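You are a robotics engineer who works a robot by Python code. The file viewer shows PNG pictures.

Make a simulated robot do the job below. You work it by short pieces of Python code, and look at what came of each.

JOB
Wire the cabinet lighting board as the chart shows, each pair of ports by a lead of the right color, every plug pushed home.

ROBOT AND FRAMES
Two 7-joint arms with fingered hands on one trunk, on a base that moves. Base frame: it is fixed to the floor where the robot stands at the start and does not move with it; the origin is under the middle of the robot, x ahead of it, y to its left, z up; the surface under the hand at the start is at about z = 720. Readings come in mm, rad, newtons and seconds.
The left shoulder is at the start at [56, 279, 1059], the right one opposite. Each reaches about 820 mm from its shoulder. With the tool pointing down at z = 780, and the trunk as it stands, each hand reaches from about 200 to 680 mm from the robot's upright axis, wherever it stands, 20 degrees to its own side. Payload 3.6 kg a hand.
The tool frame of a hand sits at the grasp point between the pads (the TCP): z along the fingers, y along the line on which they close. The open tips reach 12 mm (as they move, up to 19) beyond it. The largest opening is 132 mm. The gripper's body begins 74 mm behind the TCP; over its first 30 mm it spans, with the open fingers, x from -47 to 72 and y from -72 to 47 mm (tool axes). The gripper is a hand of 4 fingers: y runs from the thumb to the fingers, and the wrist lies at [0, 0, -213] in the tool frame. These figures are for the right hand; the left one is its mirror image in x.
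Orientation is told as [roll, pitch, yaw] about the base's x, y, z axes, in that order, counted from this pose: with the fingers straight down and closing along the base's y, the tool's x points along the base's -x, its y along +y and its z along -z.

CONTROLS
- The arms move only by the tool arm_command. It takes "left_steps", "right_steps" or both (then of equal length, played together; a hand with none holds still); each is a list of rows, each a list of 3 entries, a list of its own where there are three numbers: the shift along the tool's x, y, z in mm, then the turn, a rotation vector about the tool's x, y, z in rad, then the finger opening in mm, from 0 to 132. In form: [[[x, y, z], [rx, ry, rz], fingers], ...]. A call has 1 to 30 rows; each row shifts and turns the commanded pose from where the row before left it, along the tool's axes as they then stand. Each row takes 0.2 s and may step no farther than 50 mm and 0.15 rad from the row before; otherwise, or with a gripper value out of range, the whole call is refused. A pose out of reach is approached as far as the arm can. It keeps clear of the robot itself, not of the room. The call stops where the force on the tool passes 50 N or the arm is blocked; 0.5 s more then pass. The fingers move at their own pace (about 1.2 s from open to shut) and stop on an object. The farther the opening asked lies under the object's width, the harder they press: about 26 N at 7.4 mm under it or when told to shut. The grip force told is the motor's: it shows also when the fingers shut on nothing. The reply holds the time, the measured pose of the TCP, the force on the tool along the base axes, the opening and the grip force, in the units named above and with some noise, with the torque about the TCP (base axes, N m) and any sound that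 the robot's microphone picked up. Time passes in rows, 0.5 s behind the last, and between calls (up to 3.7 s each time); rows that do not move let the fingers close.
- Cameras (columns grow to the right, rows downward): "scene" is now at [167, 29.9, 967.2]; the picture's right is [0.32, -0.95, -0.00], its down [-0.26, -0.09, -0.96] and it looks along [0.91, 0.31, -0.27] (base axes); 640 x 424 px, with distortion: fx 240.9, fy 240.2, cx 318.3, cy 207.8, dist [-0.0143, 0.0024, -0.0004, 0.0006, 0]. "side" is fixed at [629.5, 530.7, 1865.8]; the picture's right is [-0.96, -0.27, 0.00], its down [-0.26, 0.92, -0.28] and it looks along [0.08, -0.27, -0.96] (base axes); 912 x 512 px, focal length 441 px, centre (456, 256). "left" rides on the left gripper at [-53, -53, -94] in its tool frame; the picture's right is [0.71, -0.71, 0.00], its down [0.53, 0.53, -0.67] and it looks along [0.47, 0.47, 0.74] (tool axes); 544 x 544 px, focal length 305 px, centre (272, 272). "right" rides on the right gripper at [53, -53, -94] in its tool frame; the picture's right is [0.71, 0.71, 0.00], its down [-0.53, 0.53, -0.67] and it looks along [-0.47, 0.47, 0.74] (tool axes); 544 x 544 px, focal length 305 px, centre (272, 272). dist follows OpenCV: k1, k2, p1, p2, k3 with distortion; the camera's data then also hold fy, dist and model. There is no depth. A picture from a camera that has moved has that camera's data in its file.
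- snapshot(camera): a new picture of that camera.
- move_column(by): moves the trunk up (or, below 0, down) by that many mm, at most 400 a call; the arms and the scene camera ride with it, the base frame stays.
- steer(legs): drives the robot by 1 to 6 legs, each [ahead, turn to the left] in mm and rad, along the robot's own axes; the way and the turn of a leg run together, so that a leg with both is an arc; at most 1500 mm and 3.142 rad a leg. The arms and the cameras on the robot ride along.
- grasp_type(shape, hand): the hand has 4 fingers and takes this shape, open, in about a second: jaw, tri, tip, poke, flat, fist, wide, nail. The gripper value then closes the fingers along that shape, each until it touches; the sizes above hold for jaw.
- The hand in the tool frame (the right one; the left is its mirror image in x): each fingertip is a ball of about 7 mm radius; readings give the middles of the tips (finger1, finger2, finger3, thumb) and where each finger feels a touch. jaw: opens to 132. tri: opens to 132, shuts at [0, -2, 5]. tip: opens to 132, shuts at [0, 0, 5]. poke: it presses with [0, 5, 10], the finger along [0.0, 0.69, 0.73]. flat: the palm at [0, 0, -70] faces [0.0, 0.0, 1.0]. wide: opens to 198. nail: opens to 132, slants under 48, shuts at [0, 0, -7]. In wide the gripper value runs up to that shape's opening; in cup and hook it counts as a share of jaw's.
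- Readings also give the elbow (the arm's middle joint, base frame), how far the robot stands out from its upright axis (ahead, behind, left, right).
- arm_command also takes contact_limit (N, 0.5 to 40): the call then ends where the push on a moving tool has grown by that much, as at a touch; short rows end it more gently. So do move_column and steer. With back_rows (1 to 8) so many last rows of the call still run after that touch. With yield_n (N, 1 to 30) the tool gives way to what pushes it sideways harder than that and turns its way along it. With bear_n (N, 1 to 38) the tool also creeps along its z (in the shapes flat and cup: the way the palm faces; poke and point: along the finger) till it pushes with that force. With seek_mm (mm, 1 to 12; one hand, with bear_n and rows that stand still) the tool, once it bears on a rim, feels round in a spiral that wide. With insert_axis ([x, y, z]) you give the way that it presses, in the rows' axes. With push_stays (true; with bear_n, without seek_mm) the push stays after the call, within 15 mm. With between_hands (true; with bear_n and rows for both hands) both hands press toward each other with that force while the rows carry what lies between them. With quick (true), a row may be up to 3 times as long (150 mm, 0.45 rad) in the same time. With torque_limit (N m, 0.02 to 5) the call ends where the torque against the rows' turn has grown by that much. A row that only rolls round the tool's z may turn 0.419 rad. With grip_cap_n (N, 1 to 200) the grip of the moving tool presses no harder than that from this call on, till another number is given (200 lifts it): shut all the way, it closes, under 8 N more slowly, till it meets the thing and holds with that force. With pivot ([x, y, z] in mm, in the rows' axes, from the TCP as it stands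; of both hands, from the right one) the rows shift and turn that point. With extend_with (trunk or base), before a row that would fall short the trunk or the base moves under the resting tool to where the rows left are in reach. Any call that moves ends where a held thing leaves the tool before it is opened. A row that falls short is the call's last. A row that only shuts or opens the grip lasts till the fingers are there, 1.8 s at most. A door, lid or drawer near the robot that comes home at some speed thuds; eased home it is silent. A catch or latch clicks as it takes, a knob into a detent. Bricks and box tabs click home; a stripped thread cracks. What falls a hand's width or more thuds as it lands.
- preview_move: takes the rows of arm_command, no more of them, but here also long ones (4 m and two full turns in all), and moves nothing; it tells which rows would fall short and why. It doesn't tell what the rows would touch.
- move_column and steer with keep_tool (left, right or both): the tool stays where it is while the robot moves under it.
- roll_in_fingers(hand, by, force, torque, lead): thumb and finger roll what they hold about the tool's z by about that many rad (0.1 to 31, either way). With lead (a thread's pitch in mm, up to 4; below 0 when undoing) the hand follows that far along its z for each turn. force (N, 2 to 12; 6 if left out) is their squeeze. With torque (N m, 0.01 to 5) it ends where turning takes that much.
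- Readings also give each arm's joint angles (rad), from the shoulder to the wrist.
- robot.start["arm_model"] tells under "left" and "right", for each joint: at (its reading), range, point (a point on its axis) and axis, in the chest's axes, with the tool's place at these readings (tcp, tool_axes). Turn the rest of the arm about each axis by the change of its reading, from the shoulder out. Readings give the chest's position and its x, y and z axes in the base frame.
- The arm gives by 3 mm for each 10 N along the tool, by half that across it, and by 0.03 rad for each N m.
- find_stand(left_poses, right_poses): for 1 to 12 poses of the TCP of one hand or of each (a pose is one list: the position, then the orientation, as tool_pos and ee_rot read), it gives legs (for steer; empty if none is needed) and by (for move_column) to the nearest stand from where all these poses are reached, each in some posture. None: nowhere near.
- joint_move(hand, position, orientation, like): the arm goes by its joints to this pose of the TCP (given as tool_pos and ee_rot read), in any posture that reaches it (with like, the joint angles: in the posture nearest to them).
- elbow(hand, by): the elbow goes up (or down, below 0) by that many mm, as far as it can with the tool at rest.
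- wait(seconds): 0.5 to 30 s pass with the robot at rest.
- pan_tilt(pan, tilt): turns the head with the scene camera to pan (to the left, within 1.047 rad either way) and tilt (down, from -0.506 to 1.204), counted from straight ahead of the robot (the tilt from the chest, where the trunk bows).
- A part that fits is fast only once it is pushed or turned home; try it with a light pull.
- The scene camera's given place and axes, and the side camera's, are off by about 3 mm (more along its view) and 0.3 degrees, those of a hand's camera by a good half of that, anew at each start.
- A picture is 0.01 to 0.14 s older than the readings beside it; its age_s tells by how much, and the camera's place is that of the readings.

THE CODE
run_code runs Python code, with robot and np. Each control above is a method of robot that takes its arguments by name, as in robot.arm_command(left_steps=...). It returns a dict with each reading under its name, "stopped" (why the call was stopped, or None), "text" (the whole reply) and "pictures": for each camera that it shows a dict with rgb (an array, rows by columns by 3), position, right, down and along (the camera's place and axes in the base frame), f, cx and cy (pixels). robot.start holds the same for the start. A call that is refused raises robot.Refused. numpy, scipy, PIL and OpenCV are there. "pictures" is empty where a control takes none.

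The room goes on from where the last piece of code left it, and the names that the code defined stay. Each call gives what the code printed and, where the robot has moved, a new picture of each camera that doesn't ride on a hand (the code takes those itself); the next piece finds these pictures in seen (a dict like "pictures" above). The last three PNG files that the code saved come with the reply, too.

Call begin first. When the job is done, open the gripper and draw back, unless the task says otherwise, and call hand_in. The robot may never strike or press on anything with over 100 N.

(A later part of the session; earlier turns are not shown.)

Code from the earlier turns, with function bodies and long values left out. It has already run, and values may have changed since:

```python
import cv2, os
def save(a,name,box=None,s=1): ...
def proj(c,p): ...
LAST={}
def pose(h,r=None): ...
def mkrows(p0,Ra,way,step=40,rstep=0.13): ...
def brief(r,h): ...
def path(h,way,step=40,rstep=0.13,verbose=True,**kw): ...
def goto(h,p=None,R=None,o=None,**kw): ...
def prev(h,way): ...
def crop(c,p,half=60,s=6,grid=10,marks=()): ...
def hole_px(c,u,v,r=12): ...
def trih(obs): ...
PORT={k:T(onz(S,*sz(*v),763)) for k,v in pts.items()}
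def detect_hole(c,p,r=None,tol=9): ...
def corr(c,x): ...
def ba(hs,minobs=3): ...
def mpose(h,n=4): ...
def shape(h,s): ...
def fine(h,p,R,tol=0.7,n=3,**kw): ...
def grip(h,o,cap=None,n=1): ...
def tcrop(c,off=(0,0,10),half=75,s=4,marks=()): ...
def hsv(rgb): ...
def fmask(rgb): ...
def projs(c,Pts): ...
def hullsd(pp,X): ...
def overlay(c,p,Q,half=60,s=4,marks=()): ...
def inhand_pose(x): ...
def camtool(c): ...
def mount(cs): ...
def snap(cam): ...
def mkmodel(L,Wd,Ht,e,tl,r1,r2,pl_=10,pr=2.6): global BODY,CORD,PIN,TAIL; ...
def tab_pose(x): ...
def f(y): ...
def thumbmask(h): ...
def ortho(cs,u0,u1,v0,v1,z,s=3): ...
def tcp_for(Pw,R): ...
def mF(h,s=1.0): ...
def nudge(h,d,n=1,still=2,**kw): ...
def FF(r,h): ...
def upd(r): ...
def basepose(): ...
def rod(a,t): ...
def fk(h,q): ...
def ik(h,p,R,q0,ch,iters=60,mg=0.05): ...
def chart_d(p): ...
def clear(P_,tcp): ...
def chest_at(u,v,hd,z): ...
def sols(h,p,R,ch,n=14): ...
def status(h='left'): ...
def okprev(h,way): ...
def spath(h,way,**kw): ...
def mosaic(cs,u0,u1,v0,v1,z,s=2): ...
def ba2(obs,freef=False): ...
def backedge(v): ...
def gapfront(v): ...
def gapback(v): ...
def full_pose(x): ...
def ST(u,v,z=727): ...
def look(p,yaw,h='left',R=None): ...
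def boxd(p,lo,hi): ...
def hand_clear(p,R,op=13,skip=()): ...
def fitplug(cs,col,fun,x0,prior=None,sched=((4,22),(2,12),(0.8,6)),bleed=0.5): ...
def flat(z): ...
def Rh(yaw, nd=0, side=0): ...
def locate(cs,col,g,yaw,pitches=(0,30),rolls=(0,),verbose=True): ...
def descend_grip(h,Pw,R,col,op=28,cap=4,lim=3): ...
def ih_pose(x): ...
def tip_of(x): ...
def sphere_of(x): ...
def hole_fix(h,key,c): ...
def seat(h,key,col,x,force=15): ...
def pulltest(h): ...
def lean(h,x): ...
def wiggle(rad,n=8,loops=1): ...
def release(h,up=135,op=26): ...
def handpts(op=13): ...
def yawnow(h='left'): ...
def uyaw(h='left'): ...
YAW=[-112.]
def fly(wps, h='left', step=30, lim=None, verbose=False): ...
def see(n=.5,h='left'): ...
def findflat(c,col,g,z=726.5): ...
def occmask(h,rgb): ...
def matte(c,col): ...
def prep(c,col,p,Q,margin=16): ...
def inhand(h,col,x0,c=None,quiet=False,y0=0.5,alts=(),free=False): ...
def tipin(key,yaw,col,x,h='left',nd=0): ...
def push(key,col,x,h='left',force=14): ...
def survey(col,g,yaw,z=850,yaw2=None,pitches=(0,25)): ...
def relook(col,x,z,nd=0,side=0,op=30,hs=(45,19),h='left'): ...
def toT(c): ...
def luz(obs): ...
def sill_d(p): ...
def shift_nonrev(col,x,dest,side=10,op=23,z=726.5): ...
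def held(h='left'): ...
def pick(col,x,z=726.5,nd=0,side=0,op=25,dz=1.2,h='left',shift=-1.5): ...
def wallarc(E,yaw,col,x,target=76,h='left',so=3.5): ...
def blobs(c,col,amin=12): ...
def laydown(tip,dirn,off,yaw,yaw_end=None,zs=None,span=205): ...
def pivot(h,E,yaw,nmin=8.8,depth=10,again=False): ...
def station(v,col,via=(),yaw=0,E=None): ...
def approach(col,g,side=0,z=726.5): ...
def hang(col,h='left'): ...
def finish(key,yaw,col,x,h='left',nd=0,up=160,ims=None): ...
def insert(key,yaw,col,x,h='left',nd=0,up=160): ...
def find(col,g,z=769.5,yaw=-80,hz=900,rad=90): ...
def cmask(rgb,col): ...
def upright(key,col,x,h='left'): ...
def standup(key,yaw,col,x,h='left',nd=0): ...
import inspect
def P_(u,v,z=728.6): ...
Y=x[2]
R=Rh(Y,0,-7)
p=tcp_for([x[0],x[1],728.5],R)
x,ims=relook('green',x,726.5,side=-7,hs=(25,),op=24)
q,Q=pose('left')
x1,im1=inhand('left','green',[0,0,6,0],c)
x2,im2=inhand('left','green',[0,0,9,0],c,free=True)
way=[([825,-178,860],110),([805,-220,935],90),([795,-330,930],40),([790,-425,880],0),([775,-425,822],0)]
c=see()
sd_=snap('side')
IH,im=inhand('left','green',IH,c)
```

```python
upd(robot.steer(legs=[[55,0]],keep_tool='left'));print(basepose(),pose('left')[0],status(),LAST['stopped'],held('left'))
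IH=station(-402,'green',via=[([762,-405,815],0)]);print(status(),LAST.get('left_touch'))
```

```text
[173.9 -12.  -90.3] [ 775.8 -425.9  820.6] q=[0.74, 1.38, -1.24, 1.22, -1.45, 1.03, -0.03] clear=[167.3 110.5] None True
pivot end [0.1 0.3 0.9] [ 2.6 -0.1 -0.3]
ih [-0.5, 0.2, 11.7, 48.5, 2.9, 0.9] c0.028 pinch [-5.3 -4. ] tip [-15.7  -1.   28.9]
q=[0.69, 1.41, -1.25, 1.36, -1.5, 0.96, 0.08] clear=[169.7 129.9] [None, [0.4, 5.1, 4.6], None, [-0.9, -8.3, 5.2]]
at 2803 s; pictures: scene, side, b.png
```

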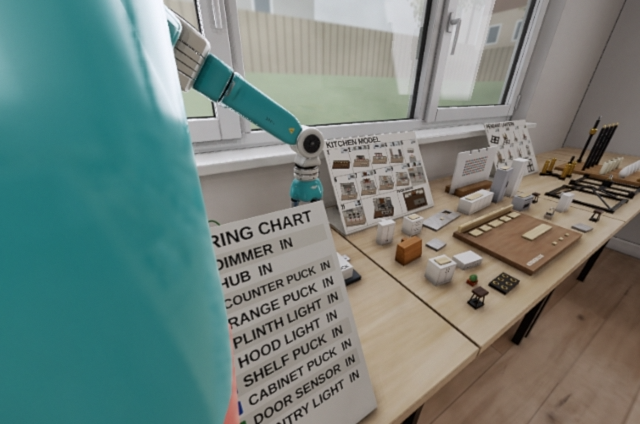

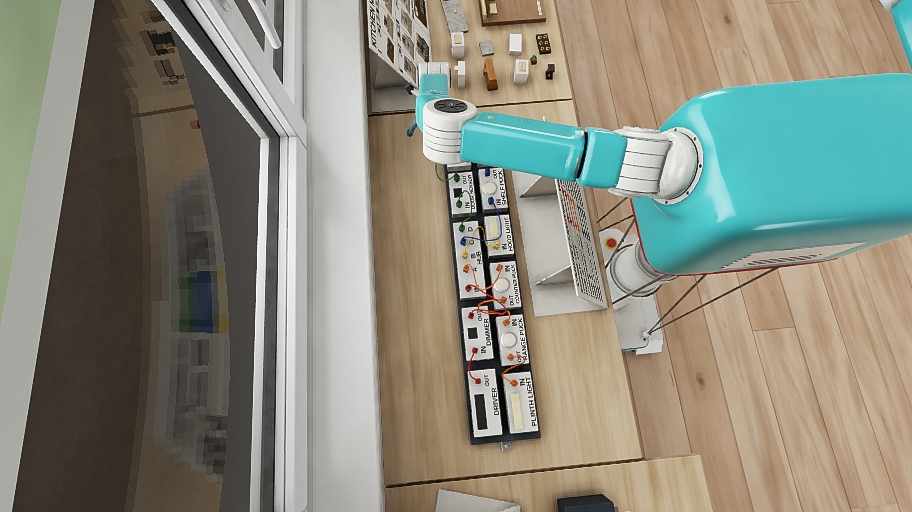

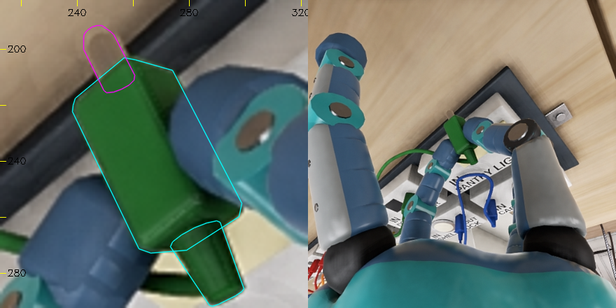

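```python
def midy(n=4):
    v=[]
    for i in range(n):
        r=upd(robot.wait(seconds=0.5));t=r['left_fingertips'];tc=r.get('left_touch')
        v.append([(t[1][1]+t[3][1])/2,(tc[1][1]+tc[3][1])/2 if tc and tc[1] and tc[3] else np.nan])
    return np.array(v)
v_=midy(6);print(v_.round(1).tolist(),np.nanmean(v_,0))
if '_inhand0' not in globals(): _inhand0=inhand
YOFF=[float(np.nanmean(v_))-0.3]
def inhand(h,col,x0,c=None,quiet=False,y0=0.5,alts=(),free=False):
    return _inhand0(h,col,x0,c,quiet,y0+YOFF[0],alts,free)
c=snap('left')
for yo in (0,-1,-2):
    _inhand0('left','green',IH,c,y0=0.5+yo)
print(YOFF);IH,im=inhand('left','green',IH,c);save(im,'a.png')
```

```text
[[-1.5, -1.2], [-1.5, -1.2], [-1.5, -1.9], [-1.5, -1.0], [-1.5, -1.0], [-1.5, -1.6]] [-1.5 -1.3]
ih [-0.4, 0.2, 11.7, 49.9, 2.2, 0.3] c0.025 pinch [-5.4 -4. ] tip [-15.2  -0.7  29.3]
ih [-1.1, -0.5, 10.5, 52.9, 0.9, 0.2] c0.023 pinch [-5.  -2.4] tip [-15.   -0.9  28.8]
ih [-1.8, -1.4, 9.0, 56.4, -0.7, 0.0] c0.025 pinch [-4.3 -0.7] tip [-14.5  -1.1  28.2]
[-1.7000000000000002]
ih [-1.6, -1.1, 9.5, 55.3, -0.2, 0.0] c0.024 pinch [-4.6 -1.3] tip [-14.7  -1.   28.4]
at 2806 s; pictures: scene, side, a.png
```

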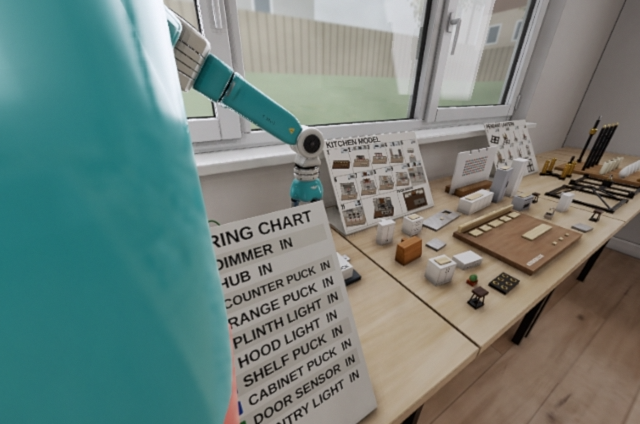

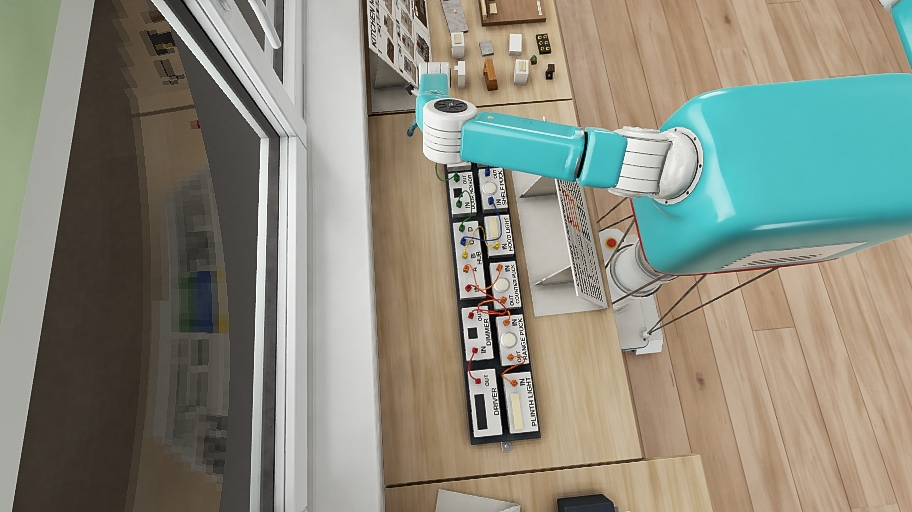

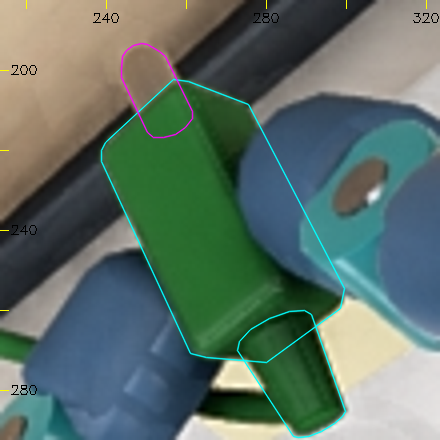

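```python
v=-418
fly([([730,-412,835],0),([gapback(v)-20,v,828],0)],lim=4,step=15);print(status())
IH,im=wallarc([gapback(v),v],0,'green',IH,target=80,so=3)
v_=midy(3);print(np.nanmean(v_,0));YOFF[0]=float(np.nanmean(v_))-0.3
H=PORT['pantry in']
for y in (-45,-60,-70): print(y,hand_clear(H+[-3,4,14],Rh(y),13),hand_clear(H+[0,0,14],Rh(y),27))
fly([([680,-410,860],-10),([745,-385,860],-50),([735,-360,825],-62),([716,-330,815],-62)],lim=3,step=10)
c=see();sd_=snap('side');IH,im2=inhand('left','green',IH,c);print(status())
save(np.hstack([im,im2]),'a.png',s=.6);save(np.hstack([c['rgb'],crop(sd_,np.array([720,-310,790.]),34,8,0)]),'b.png')
```

```text
q=[0.78, 1.38, -1.25, 1.65, -1.68, 1.06, 0.47] clear=[130.9 200.2]
ih [0.4, -1.2, 9.7, 73.7, -0.9, 0.3] c0.020 pinch [-4.4 -1.7] tip [-6.  -0.9 31.7]
[-1.5 -1.4]
-45 {'outer': {'board': 5.1, 'plugs': 4.9}, 'pinch': {'board': 1.5, 'plugs': 24.6}} {'outer': {'board': 9.5, 'plugs': 4.5}, 'pinch': {'board': 1.5}}
-60 {'outer': {'board': 3.5, 'plugs': 18.8}, 'pinch': {'board': 1.5}} {'outer': {'board': 9.5, 'plugs': 20.0}, 'pinch': {'board': 1.5}}
-70 {'outer': {'board': 3.5, 'plugs': 8.7}, 'pinch': {'board': 1.5}} {'outer': {'board': 9.5, 'plugs': 9.4}, 'pinch': {'board': 1.5}}
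ih [0.6, -1.4, 8.8, 67.9, 1.0, -0.1] c0.063 pinch [-3.3 -2. ] tip [-8.1 -1.8 30.1]
q=[0.58, 1.61, -1.28, 1.76, -1.63, 0.83, -0.74] clear=[153.9 168.9]
at 2834 s; pictures: scene, side, a.png, b.png
```

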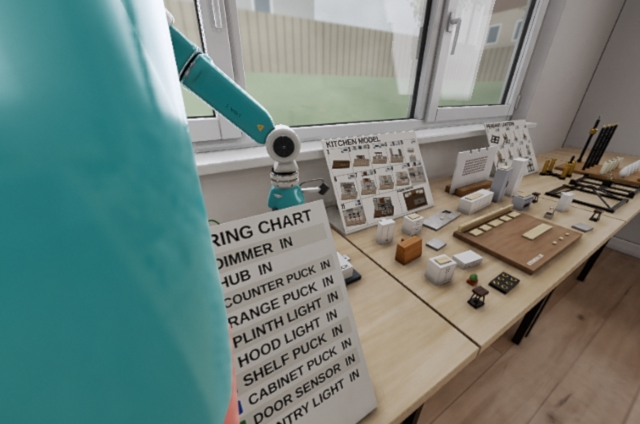

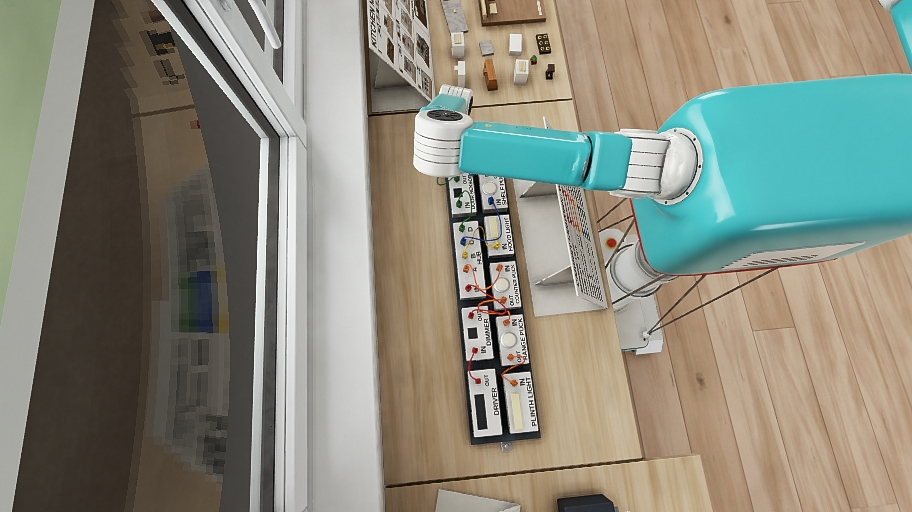

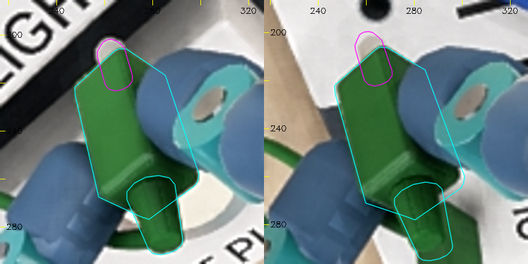

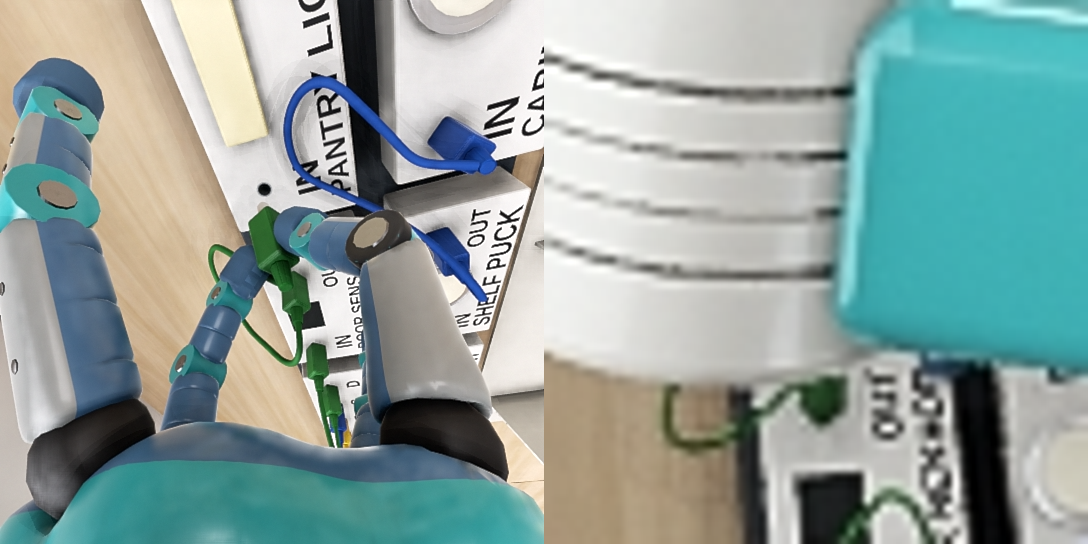

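```python
IH=np.array([0.4,-1.2,9.5,73.7,-0.5,0.2])
IH,ok=insert('pantry in',-61,'green',IH,up=160);print(ok,status())
c=snap('left');save(c['rgb'],'b.png')
```

```text
clear {'outer': {'board': 6.5, 'plugs': 16.3}, 'pinch': {'board': 4.5}}
ih [1.1, -2.1, 5.3, 54.5, 6.6, 1.6] c0.121 pinch [ 0.3 -1. ] tip [-12.2  -4.7  23.9]
hole seen off [-0.5 -0.9]
left p=[ 718.1 -320.7  791.4] rpy=[  0.2   0.2 -61.4] F=[-1.7  0.3  4. ] op=10.6 gf=7.0 elb=[ 760.7 -118.2 1211.2] stop=stopped in row 4 (left hand): the force on the tool changed by as much as was asked; the commanded pose now lies on the row's line, as far along as the tool got
ih [0.9, -1.3, 8.3, 63.9, 2.3, 0.1] c0.049 pinch [-2.6 -2.2] tip [-9.2 -2.3 28.9]
sphere [2.2 3.7 2.3] [-0.6  0.2  4.4]
TIP NOT IN
False q=[0.55, 1.57, -1.29, 1.73, -1.67, 0.8, -0.72] clear=[150.1 167.9]
at 2845 s; pictures: scene, side, a.png, b.png
```

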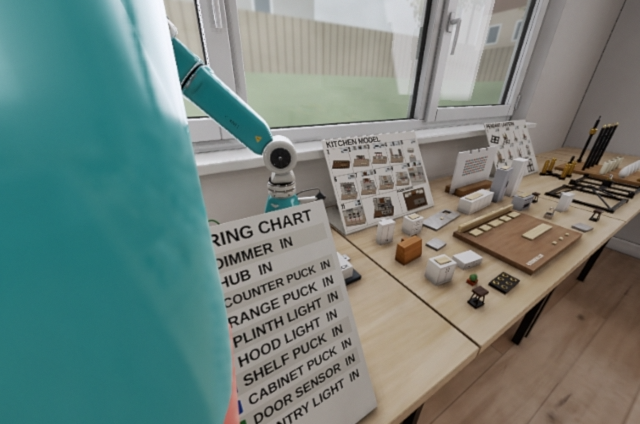

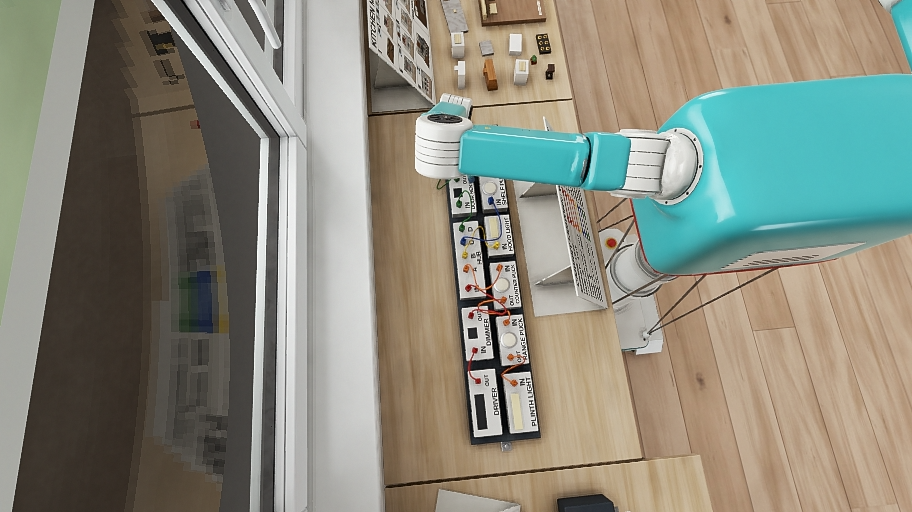

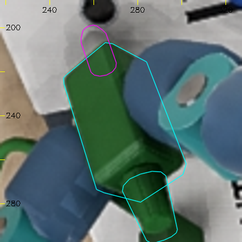

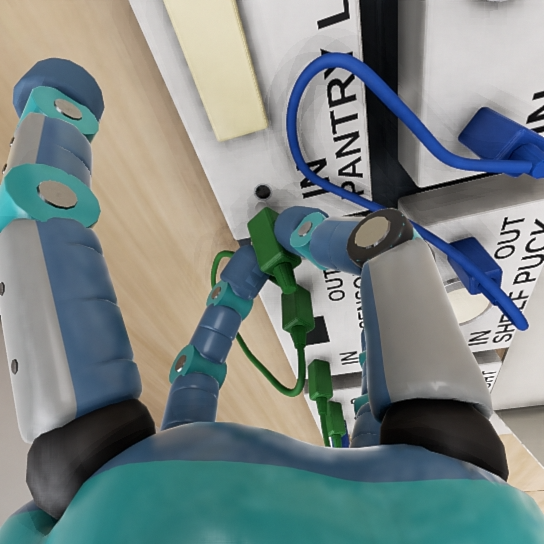

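```python
nudge('left',[0,0,7],4,1);print(FF(LAST,'left'),held('left'))
```

```text
[-0.4  0.4  4. ] True
at 2847 s; pictures: scene, side
```

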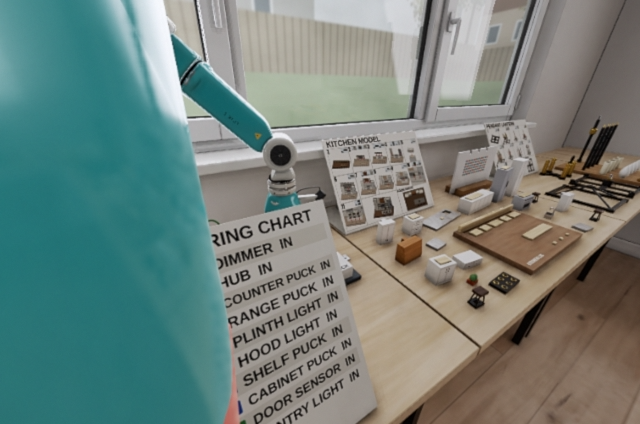

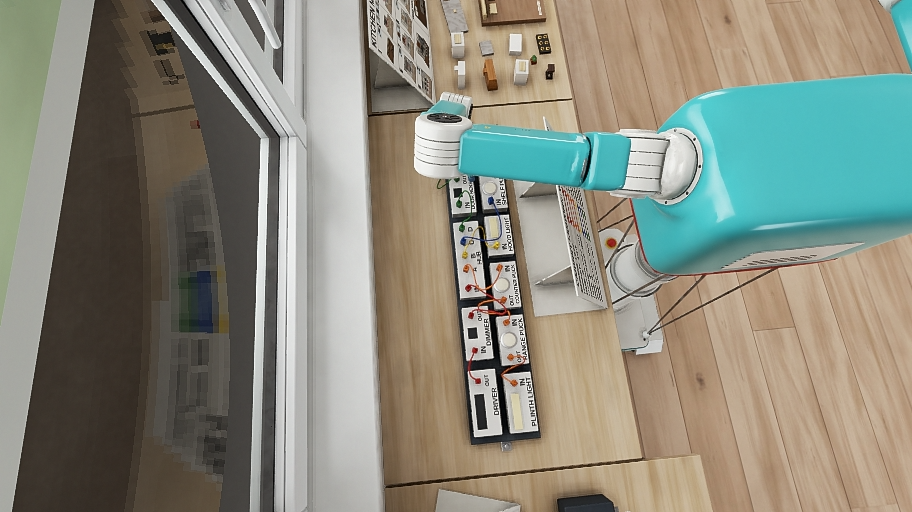

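```python
if '_occ0' not in globals(): _occ0=occmask
EXTRA=[None]
def occmask(h,rgb):
    m=_occ0(h,rgb)
    return m if EXTRA[0] is None else m|EXTRA[0]
def inhand(h,col,x0,c=None,quiet=False,y0=0.5,alts=(),free=False):
    c=c or snap(h);P0=PORT['door out']
    pts=np.array([proj(c,P0+[9.5*np.cos(a),9.5*np.sin(a),z]) for a in np.linspace(0,6.28,12) for z in (0,27)])
    m=np.zeros((544,544),np.uint8);cv2.fillConvexPoly(m,cv2.convexHull(pts.round().astype(np.int32)),1)
    EXTRA[0]=cv2.dilate(m,np.ones((5,5)))>0
    try: return _inhand0(h,col,x0,c,quiet,y0+YOFF[0],alts,free)
    finally: EXTRA[0]=None
q,Q=mpose('left',1);print(q,FF(LAST,'left'))
c=see();IH,im=inhand('left','green',[0.4,-1.2,9.5,73.7,0,0],c,alts=(62,))
fly([(q+[0,-25,8],-61)],lim=3,step=8);c2=see();IH2,im2=inhand('left','green',IH,c2,alts=(73,))
save(np.hstack([im,im2]),'a.png')
```

```text
[ 717.3 -321.6  797.8] [ 0.1 -0.  -0.2]
ih [0.7, -1.3, 9.2, 67.9, 0.6, -0.3] c0.036 pinch [-3.6 -2.3] tip [-7.9 -1.5 30.5]
ih [0.6, -1.3, 9.5, 72.3, -1.4, -0.2] c0.018 pinch [-4.2 -1.9] tip [-6.4 -0.7 31.4]
at 2850 s; pictures: scene, side, a.png
```

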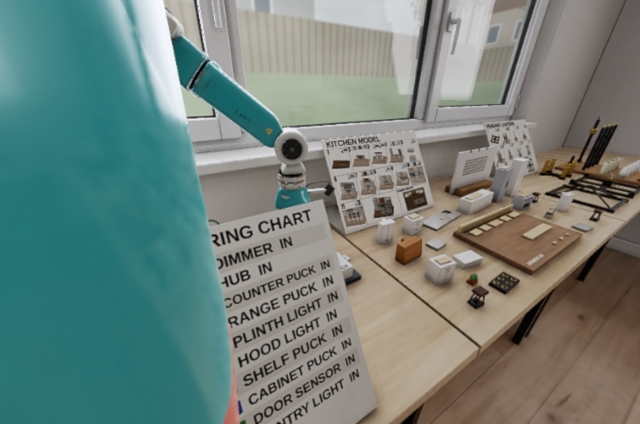

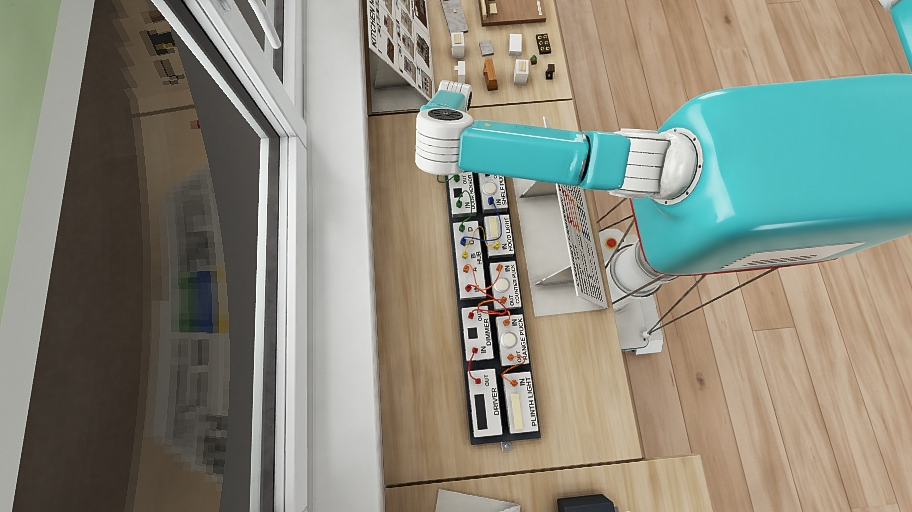

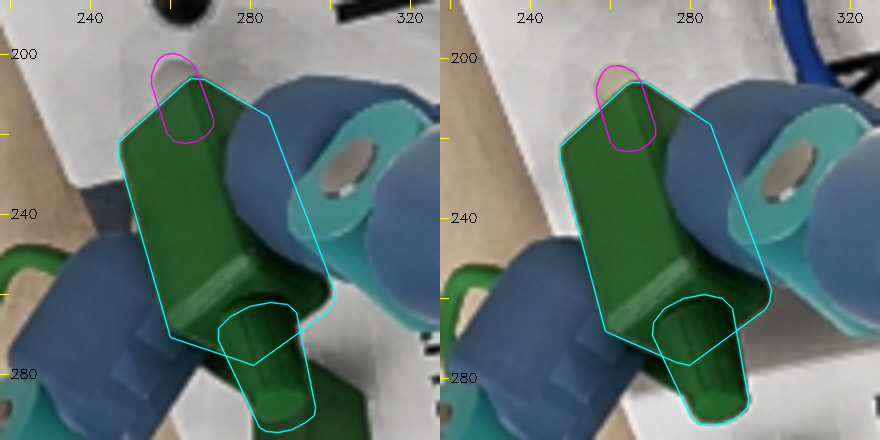

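```python
Y=-61;R=Rh(Y);x=IH2.copy();sp=sphere_of(x)
p=H+[0,0,6.5]-R@sp;goto('left',p+[0,0,4],R,step=5,contact_limit=4,verbose=False);fine('left',p,R,tol=0.55,n=4)
c=snap('left');q,Q=pose('left');im0=overlay(camtool(c),*ih_pose(x),half=55,marks=[Q.T@(H-q)]);print('hole off',hole_fix('left','pantry in',c))
r=goto('left',H+[0,0,-2.2]-R@sp,R,step=1,contact_limit=3,verbose=False)
q,Q=mpose('left',2);x,im=inhand('left','green',x);e=q+Q@sphere_of(x)-H;print('sphere',e,FF(LAST,'left'))
c=snap('left');save(np.hstack([im0,im,cv2.resize(crop(c,H,22,12,0),(440,440))]),'a.png')
```

```text
hole off [-0.7 -1.1]
left p=[ 715.9 -326.9  790.6] rpy=[ -0.3  -0.2 -61.2] F=[-1.3 -0.   2.9] op=10.4 gf=7.5 elb=[ 758.3 -119.8 1207.1] stop=stopped in row 9 (left hand): the force on the tool changed by as much as was asked; the commanded pose now lies on the row's line, as far along as the tool got
ih [1.0, -1.3, 9.1, 74.1, 0.1, -0.1] c0.013 pinch [-3.7 -2.1] tip [-5.3 -1.4 31.2]
sphere [-1.   0.8 -0.7] [-0.9  0.3  3. ]
at 2861 s; pictures: scene, side, a.png
```

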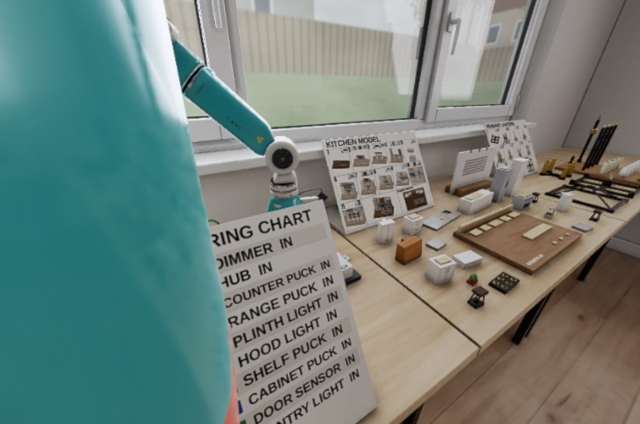

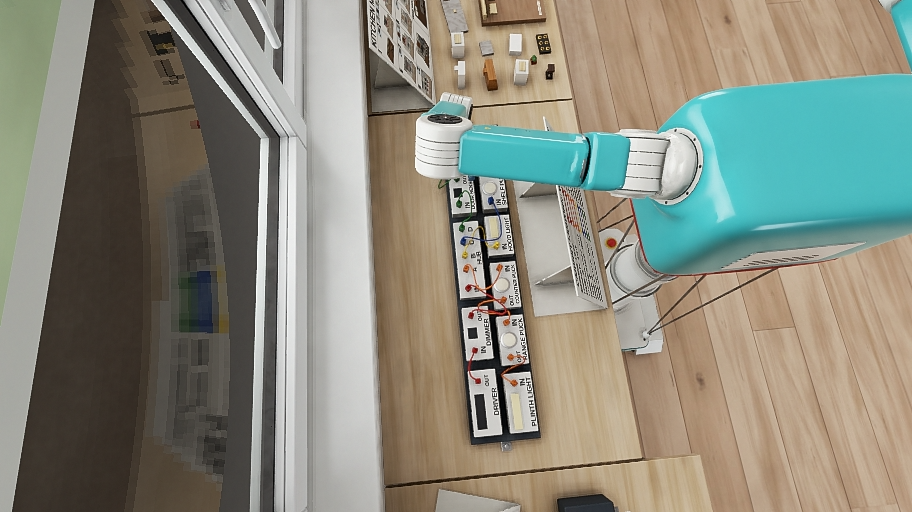

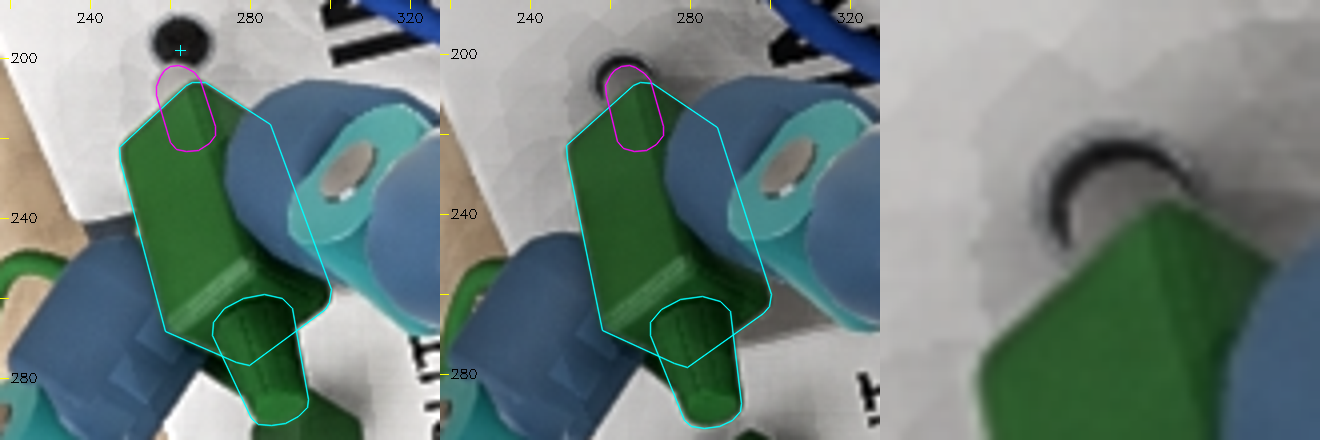

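```python
IH,ok=finish('pantry in',-61,'green',x,up=160);print(ok,status())
c=snap('left');save(c['rgb'],'b.png')
```

```text
lean [-0.2 -2.9] sphere [ 0.4  0.9 -1.8] F [-1.5  0.9  3.7] c0.009 [ 2.4 -1.1  9.1 87.7]
 lean [-1.5 -0.1] sphere [-0.9  1.3 -2.6] F [-0.7  0.7  2.3] c0.009 [ 2.6 -1.1  9.1 90.6]
  HEARD snap
 push: tip [ -1.2  -0.8 -10. ] lean [-0.7  1.3] F [-1.4  3.  12.9] None snap True [ 2.8 -0.8  6.7 91.5]
pull [-1.7 -0.1 -2.5] rose 1.4
left p=[ 722.9 -335.1  946.8] rpy=[  0.1  -0.2 -60.9] F=[ 0.5  0.  -0.3] op=25.6 gf=0.1 elb=[ 755.8  -81.4 1297.6] stop=None
SEATED pantry in 20
True q=[0.68, 1.87, -1.11, 1.91, -1.42, 1.06, -0.81] clear=[169.  180.4]
at 2883 s; pictures: scene, side, a.png, b.png
```

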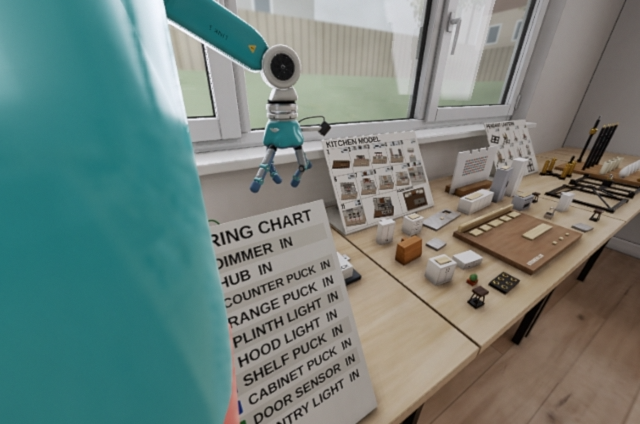

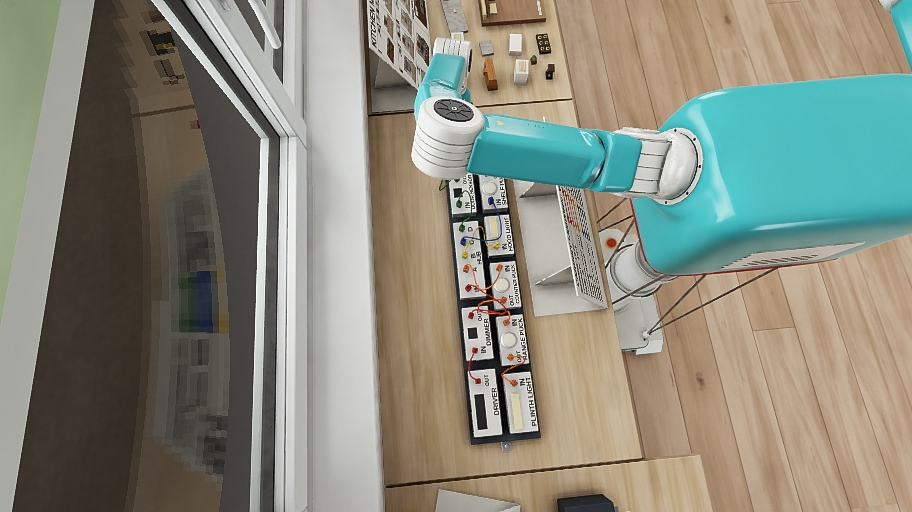

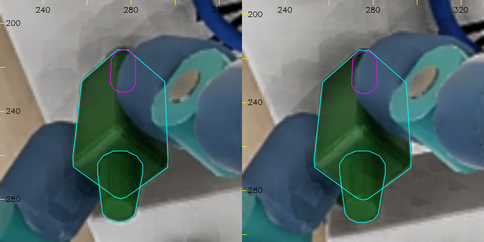

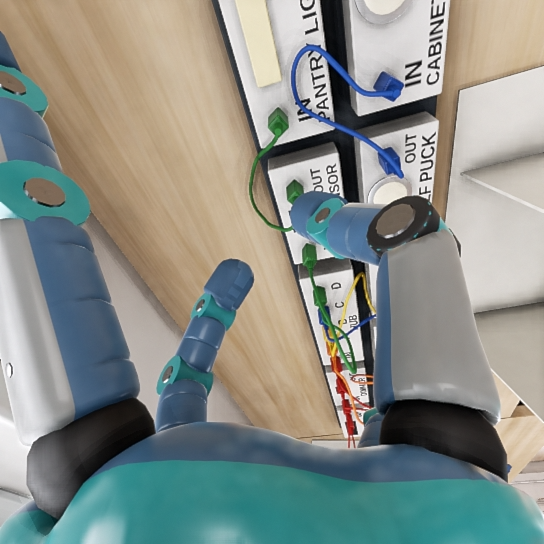

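```python
inhand=_inhand0;occmask=_occ0
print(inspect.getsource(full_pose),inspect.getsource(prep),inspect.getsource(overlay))
grip('left',120,cap=200)
VIEWS=[]
def shot(p,y):
    cl=hand_clear(np.array(p,float),Rh(y),120)
    if cl: print(p,y,cl)
    fly([(p,y)],lim=3,step=25);c=see();VIEWS.append(c);return c
for p,y in (([700,-420,945],-90),([690,-300,945],-90),([690,-200,945],-100),([790,-330,945],0),([800,-400,945],0),([795,-300,945],45),([800,-190,945],90),([822,-190,835],90)):
    try: shot(p,y)
    except RuntimeError as e: print('skip',p,y,e)
print(status())
save(np.vstack([np.hstack([c['rgb'] for c in VIEWS[i:i+2]]) for i in (-4,-2)]),'a.png')
```

```text
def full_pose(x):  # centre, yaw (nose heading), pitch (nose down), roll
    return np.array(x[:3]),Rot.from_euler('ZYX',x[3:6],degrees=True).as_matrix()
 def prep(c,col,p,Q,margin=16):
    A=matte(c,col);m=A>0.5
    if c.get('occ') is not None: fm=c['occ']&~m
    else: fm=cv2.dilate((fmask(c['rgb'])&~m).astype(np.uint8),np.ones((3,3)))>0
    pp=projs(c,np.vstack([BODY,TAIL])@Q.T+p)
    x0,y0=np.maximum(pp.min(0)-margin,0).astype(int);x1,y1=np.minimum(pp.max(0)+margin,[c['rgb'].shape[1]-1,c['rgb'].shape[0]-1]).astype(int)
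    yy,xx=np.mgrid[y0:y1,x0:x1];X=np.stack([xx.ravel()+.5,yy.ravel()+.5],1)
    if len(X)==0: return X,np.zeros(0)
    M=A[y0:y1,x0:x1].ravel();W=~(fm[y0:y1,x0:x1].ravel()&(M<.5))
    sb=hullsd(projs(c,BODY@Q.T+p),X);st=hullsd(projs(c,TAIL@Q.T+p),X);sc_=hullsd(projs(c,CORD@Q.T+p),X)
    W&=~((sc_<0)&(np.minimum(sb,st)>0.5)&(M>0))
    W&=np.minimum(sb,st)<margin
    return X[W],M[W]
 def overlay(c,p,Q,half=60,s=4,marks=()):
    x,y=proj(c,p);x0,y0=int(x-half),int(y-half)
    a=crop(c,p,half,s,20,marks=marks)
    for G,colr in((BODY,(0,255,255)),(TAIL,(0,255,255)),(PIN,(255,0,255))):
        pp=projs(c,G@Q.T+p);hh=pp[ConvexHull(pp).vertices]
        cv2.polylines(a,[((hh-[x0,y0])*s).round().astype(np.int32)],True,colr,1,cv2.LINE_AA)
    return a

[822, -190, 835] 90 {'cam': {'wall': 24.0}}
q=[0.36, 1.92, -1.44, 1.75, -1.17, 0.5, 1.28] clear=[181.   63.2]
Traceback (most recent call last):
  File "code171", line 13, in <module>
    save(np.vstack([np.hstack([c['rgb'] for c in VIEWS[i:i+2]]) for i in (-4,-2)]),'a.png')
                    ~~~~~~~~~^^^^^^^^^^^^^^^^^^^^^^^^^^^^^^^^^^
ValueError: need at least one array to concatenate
at 2927 s; pictures: scene, side
```

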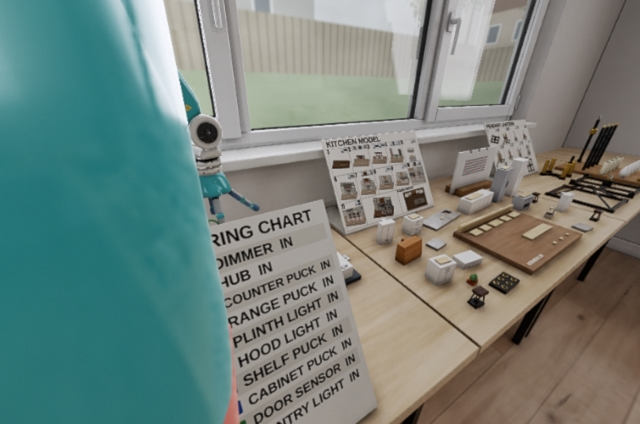

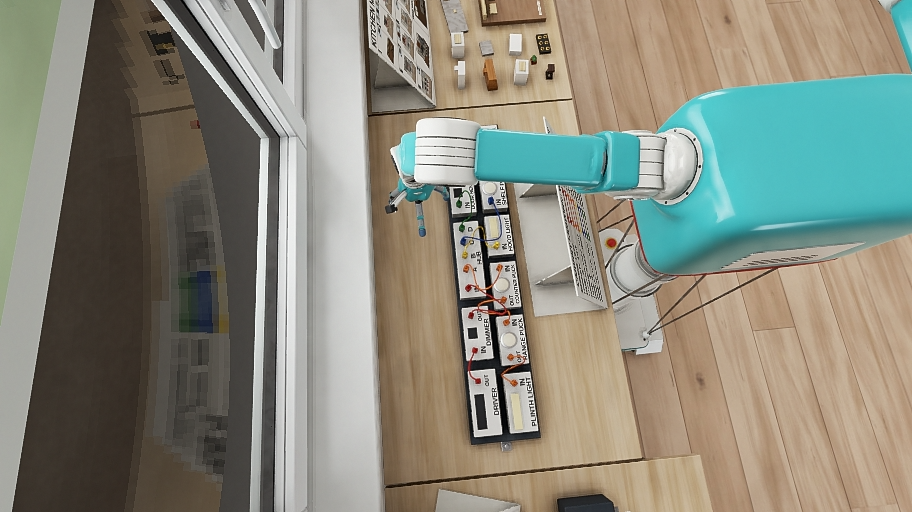

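```python
fly([([800,-200,950],90)],lim=3,step=20)
print(len(VIEWS))
save(np.vstack([np.hstack([c['rgb'] for c in VIEWS[i:i+2]]) for i in (4,6)]),'a.png',s=1.2)
save(np.vstack([np.hstack([c['rgb'] for c in VIEWS[i:i+2]]) for i in (0,2)]),'b.png',s=1.2)
```

```text
8
at 2932 s; pictures: scene, side, a.png, b.png
```

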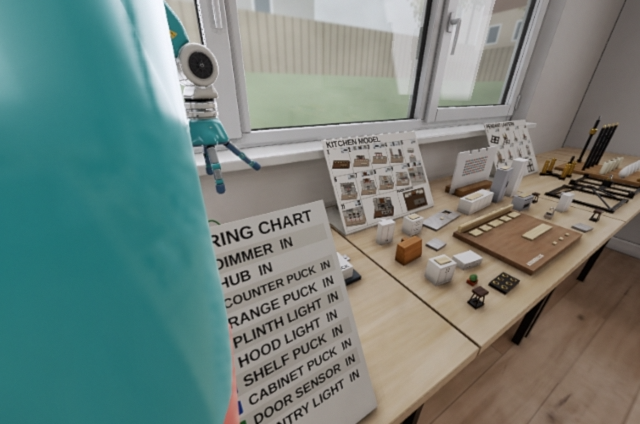

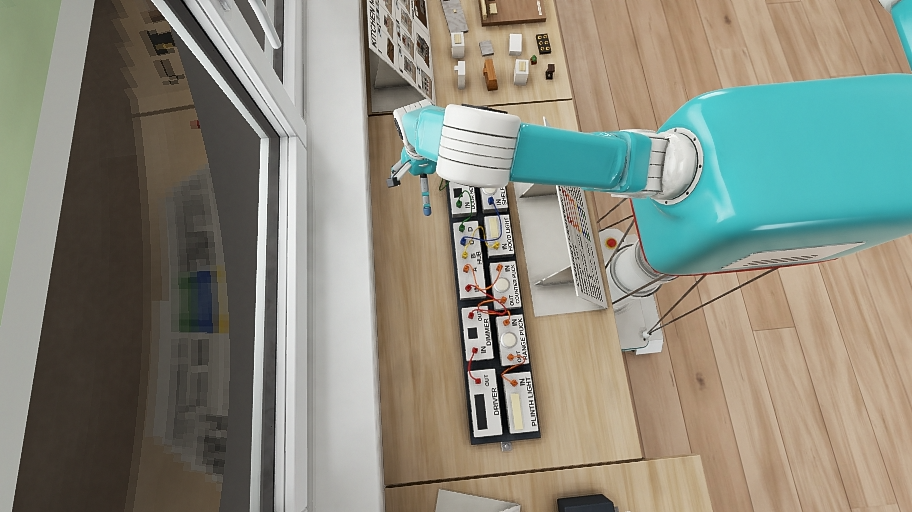

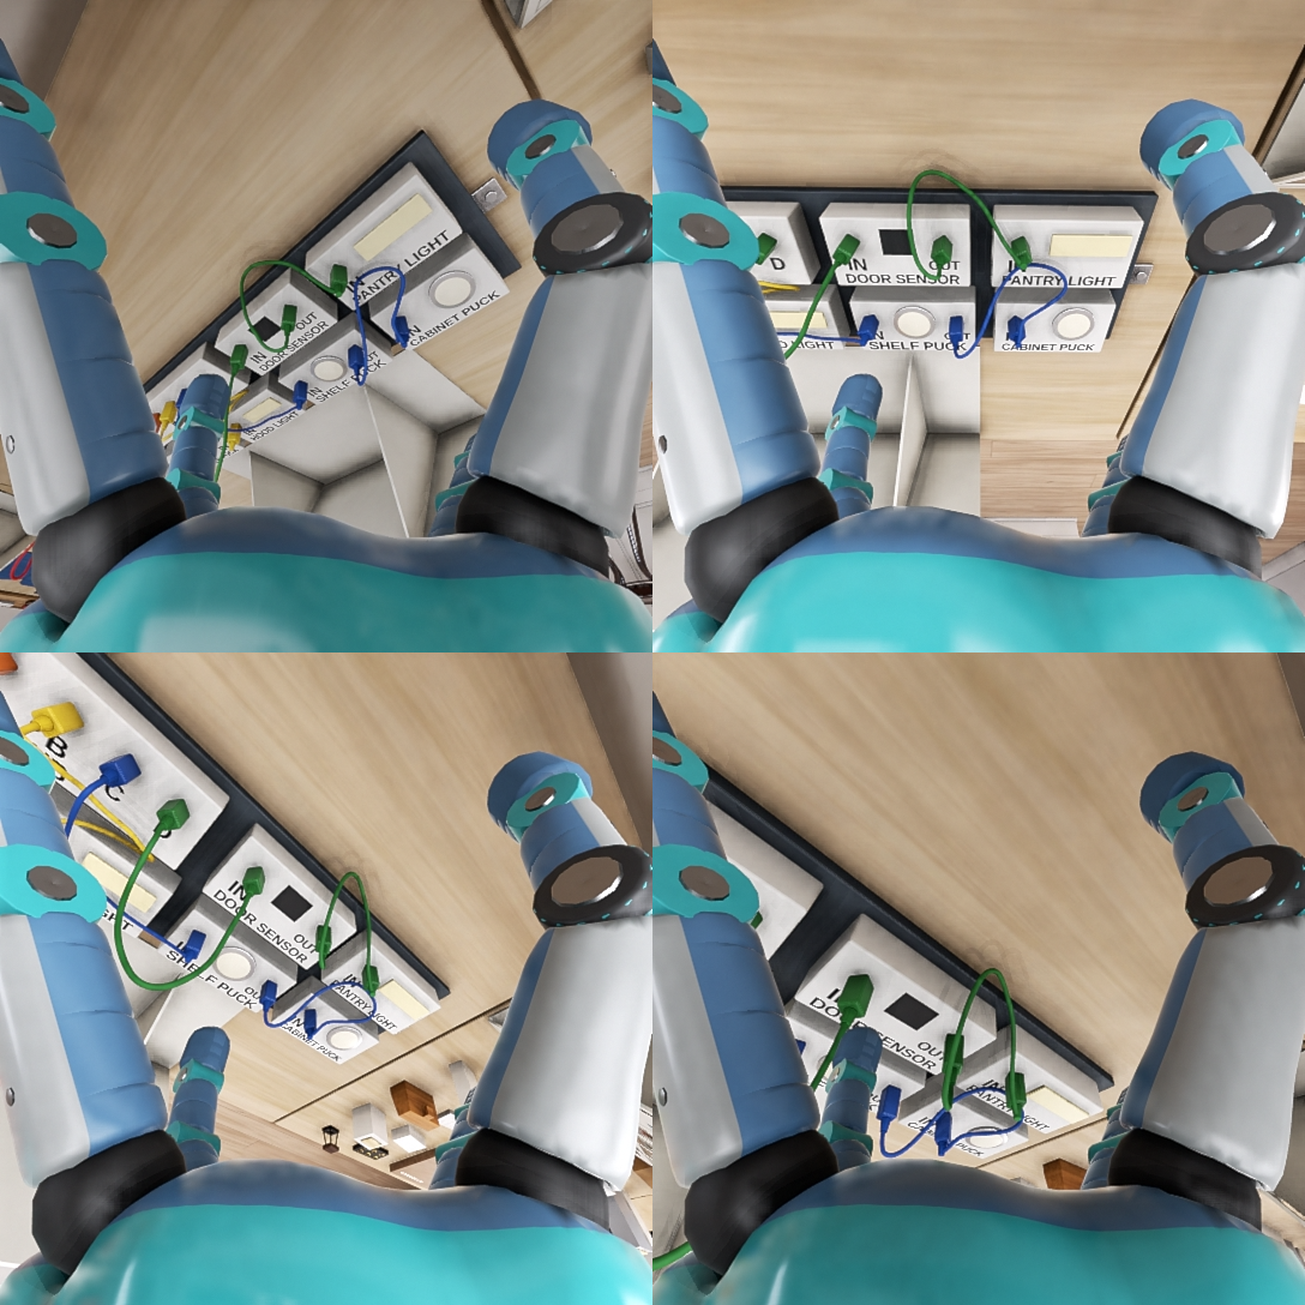

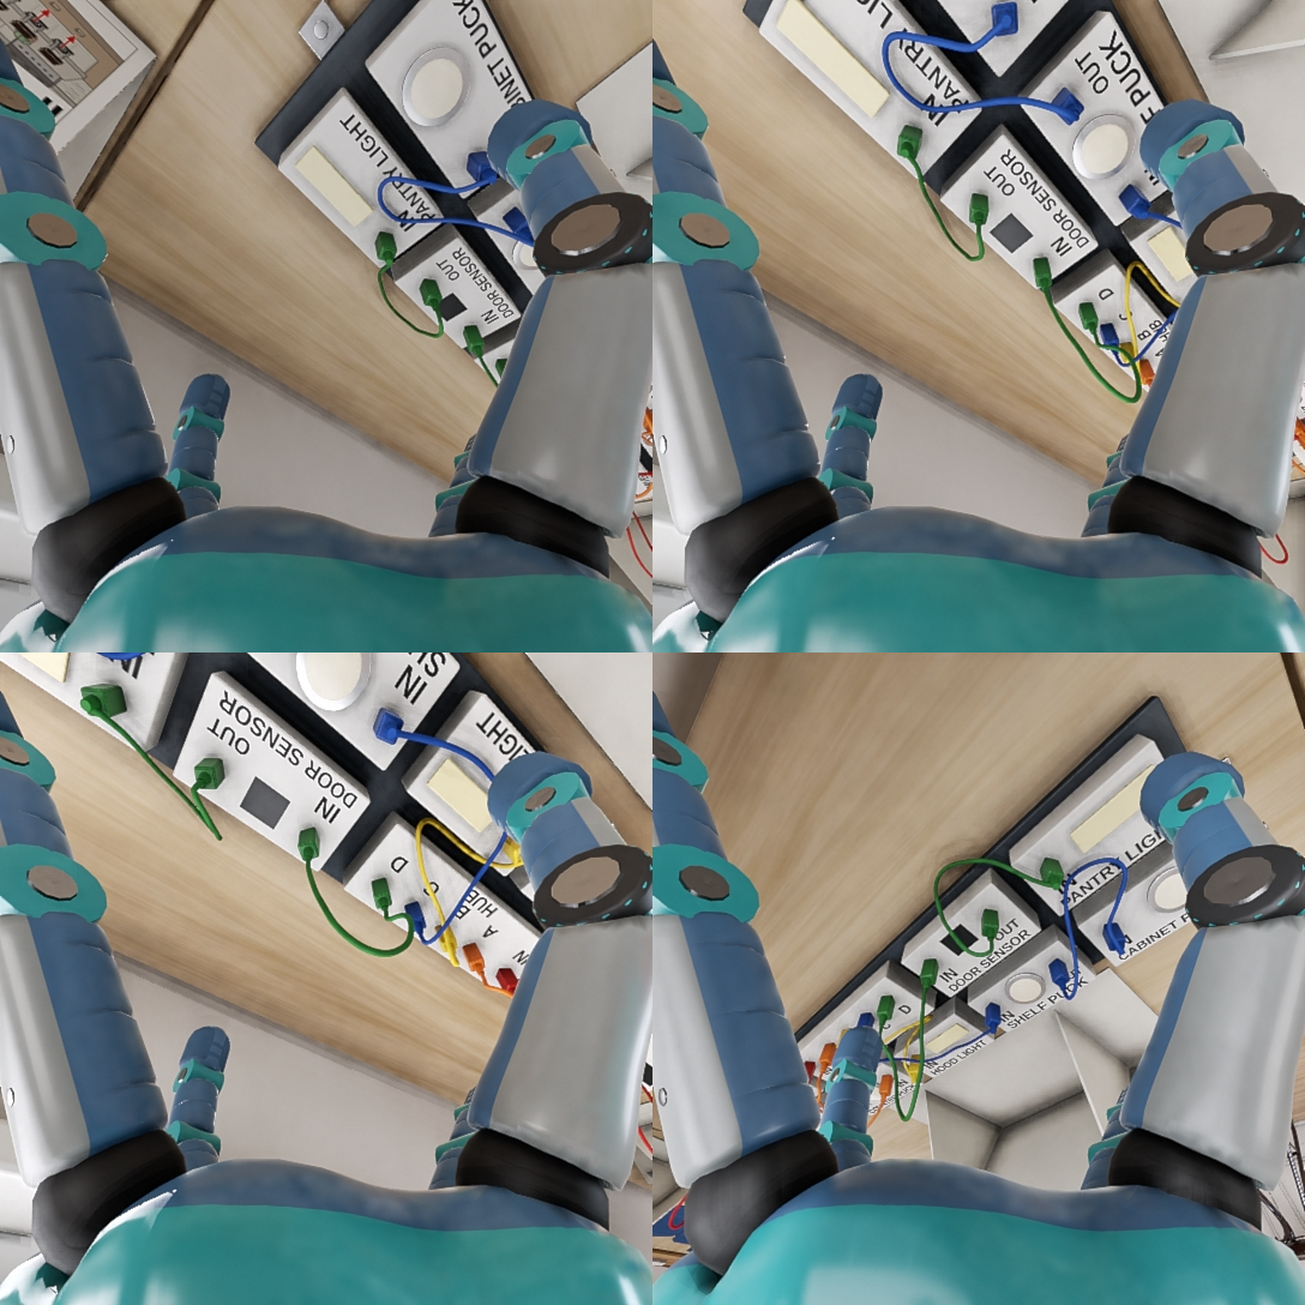

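```python
fly([([785,-230,990],60)],lim=3,step=20)
upd(robot.steer(legs=[[-212,0]]));print(basepose(),pose('left')[0],status(),LAST['stopped'])
n0=len(VIEWS)
for p,y in (([800,-70,950],45),([800,20,950],90),([795,70,950],50),([795,70,950],0),([795,-20,950],0),([700,-90,950],-90),([690,10,950],-90),([680,80,950],-70),([680,90,950],-35)):
    try: shot(p,y)
    except RuntimeError as e: print('skip',p,y,e)
print(status(),len(VIEWS)-n0)
V=VIEWS[n0:];V=V+[V[-1]]*(9-len(V))
save(np.vstack([np.hstack([c['rgb'][:440] for c in V[i:i+3]]) for i in (0,3,6)]),'a.png')
```

```text
[176.4 193.1 -90.4] [785.2 -17.4 990.4] q=[0.58, 2.25, -1.28, 2.0, -1.11, 0.85, 0.87] clear=[187.5 151.3] None
q=[1.18, 2.51, -2.0, 2.51, -1.72, 0.85, -0.41] clear=[126.6 222.4] 9
at 2971 s; pictures: scene, side, a.png
```

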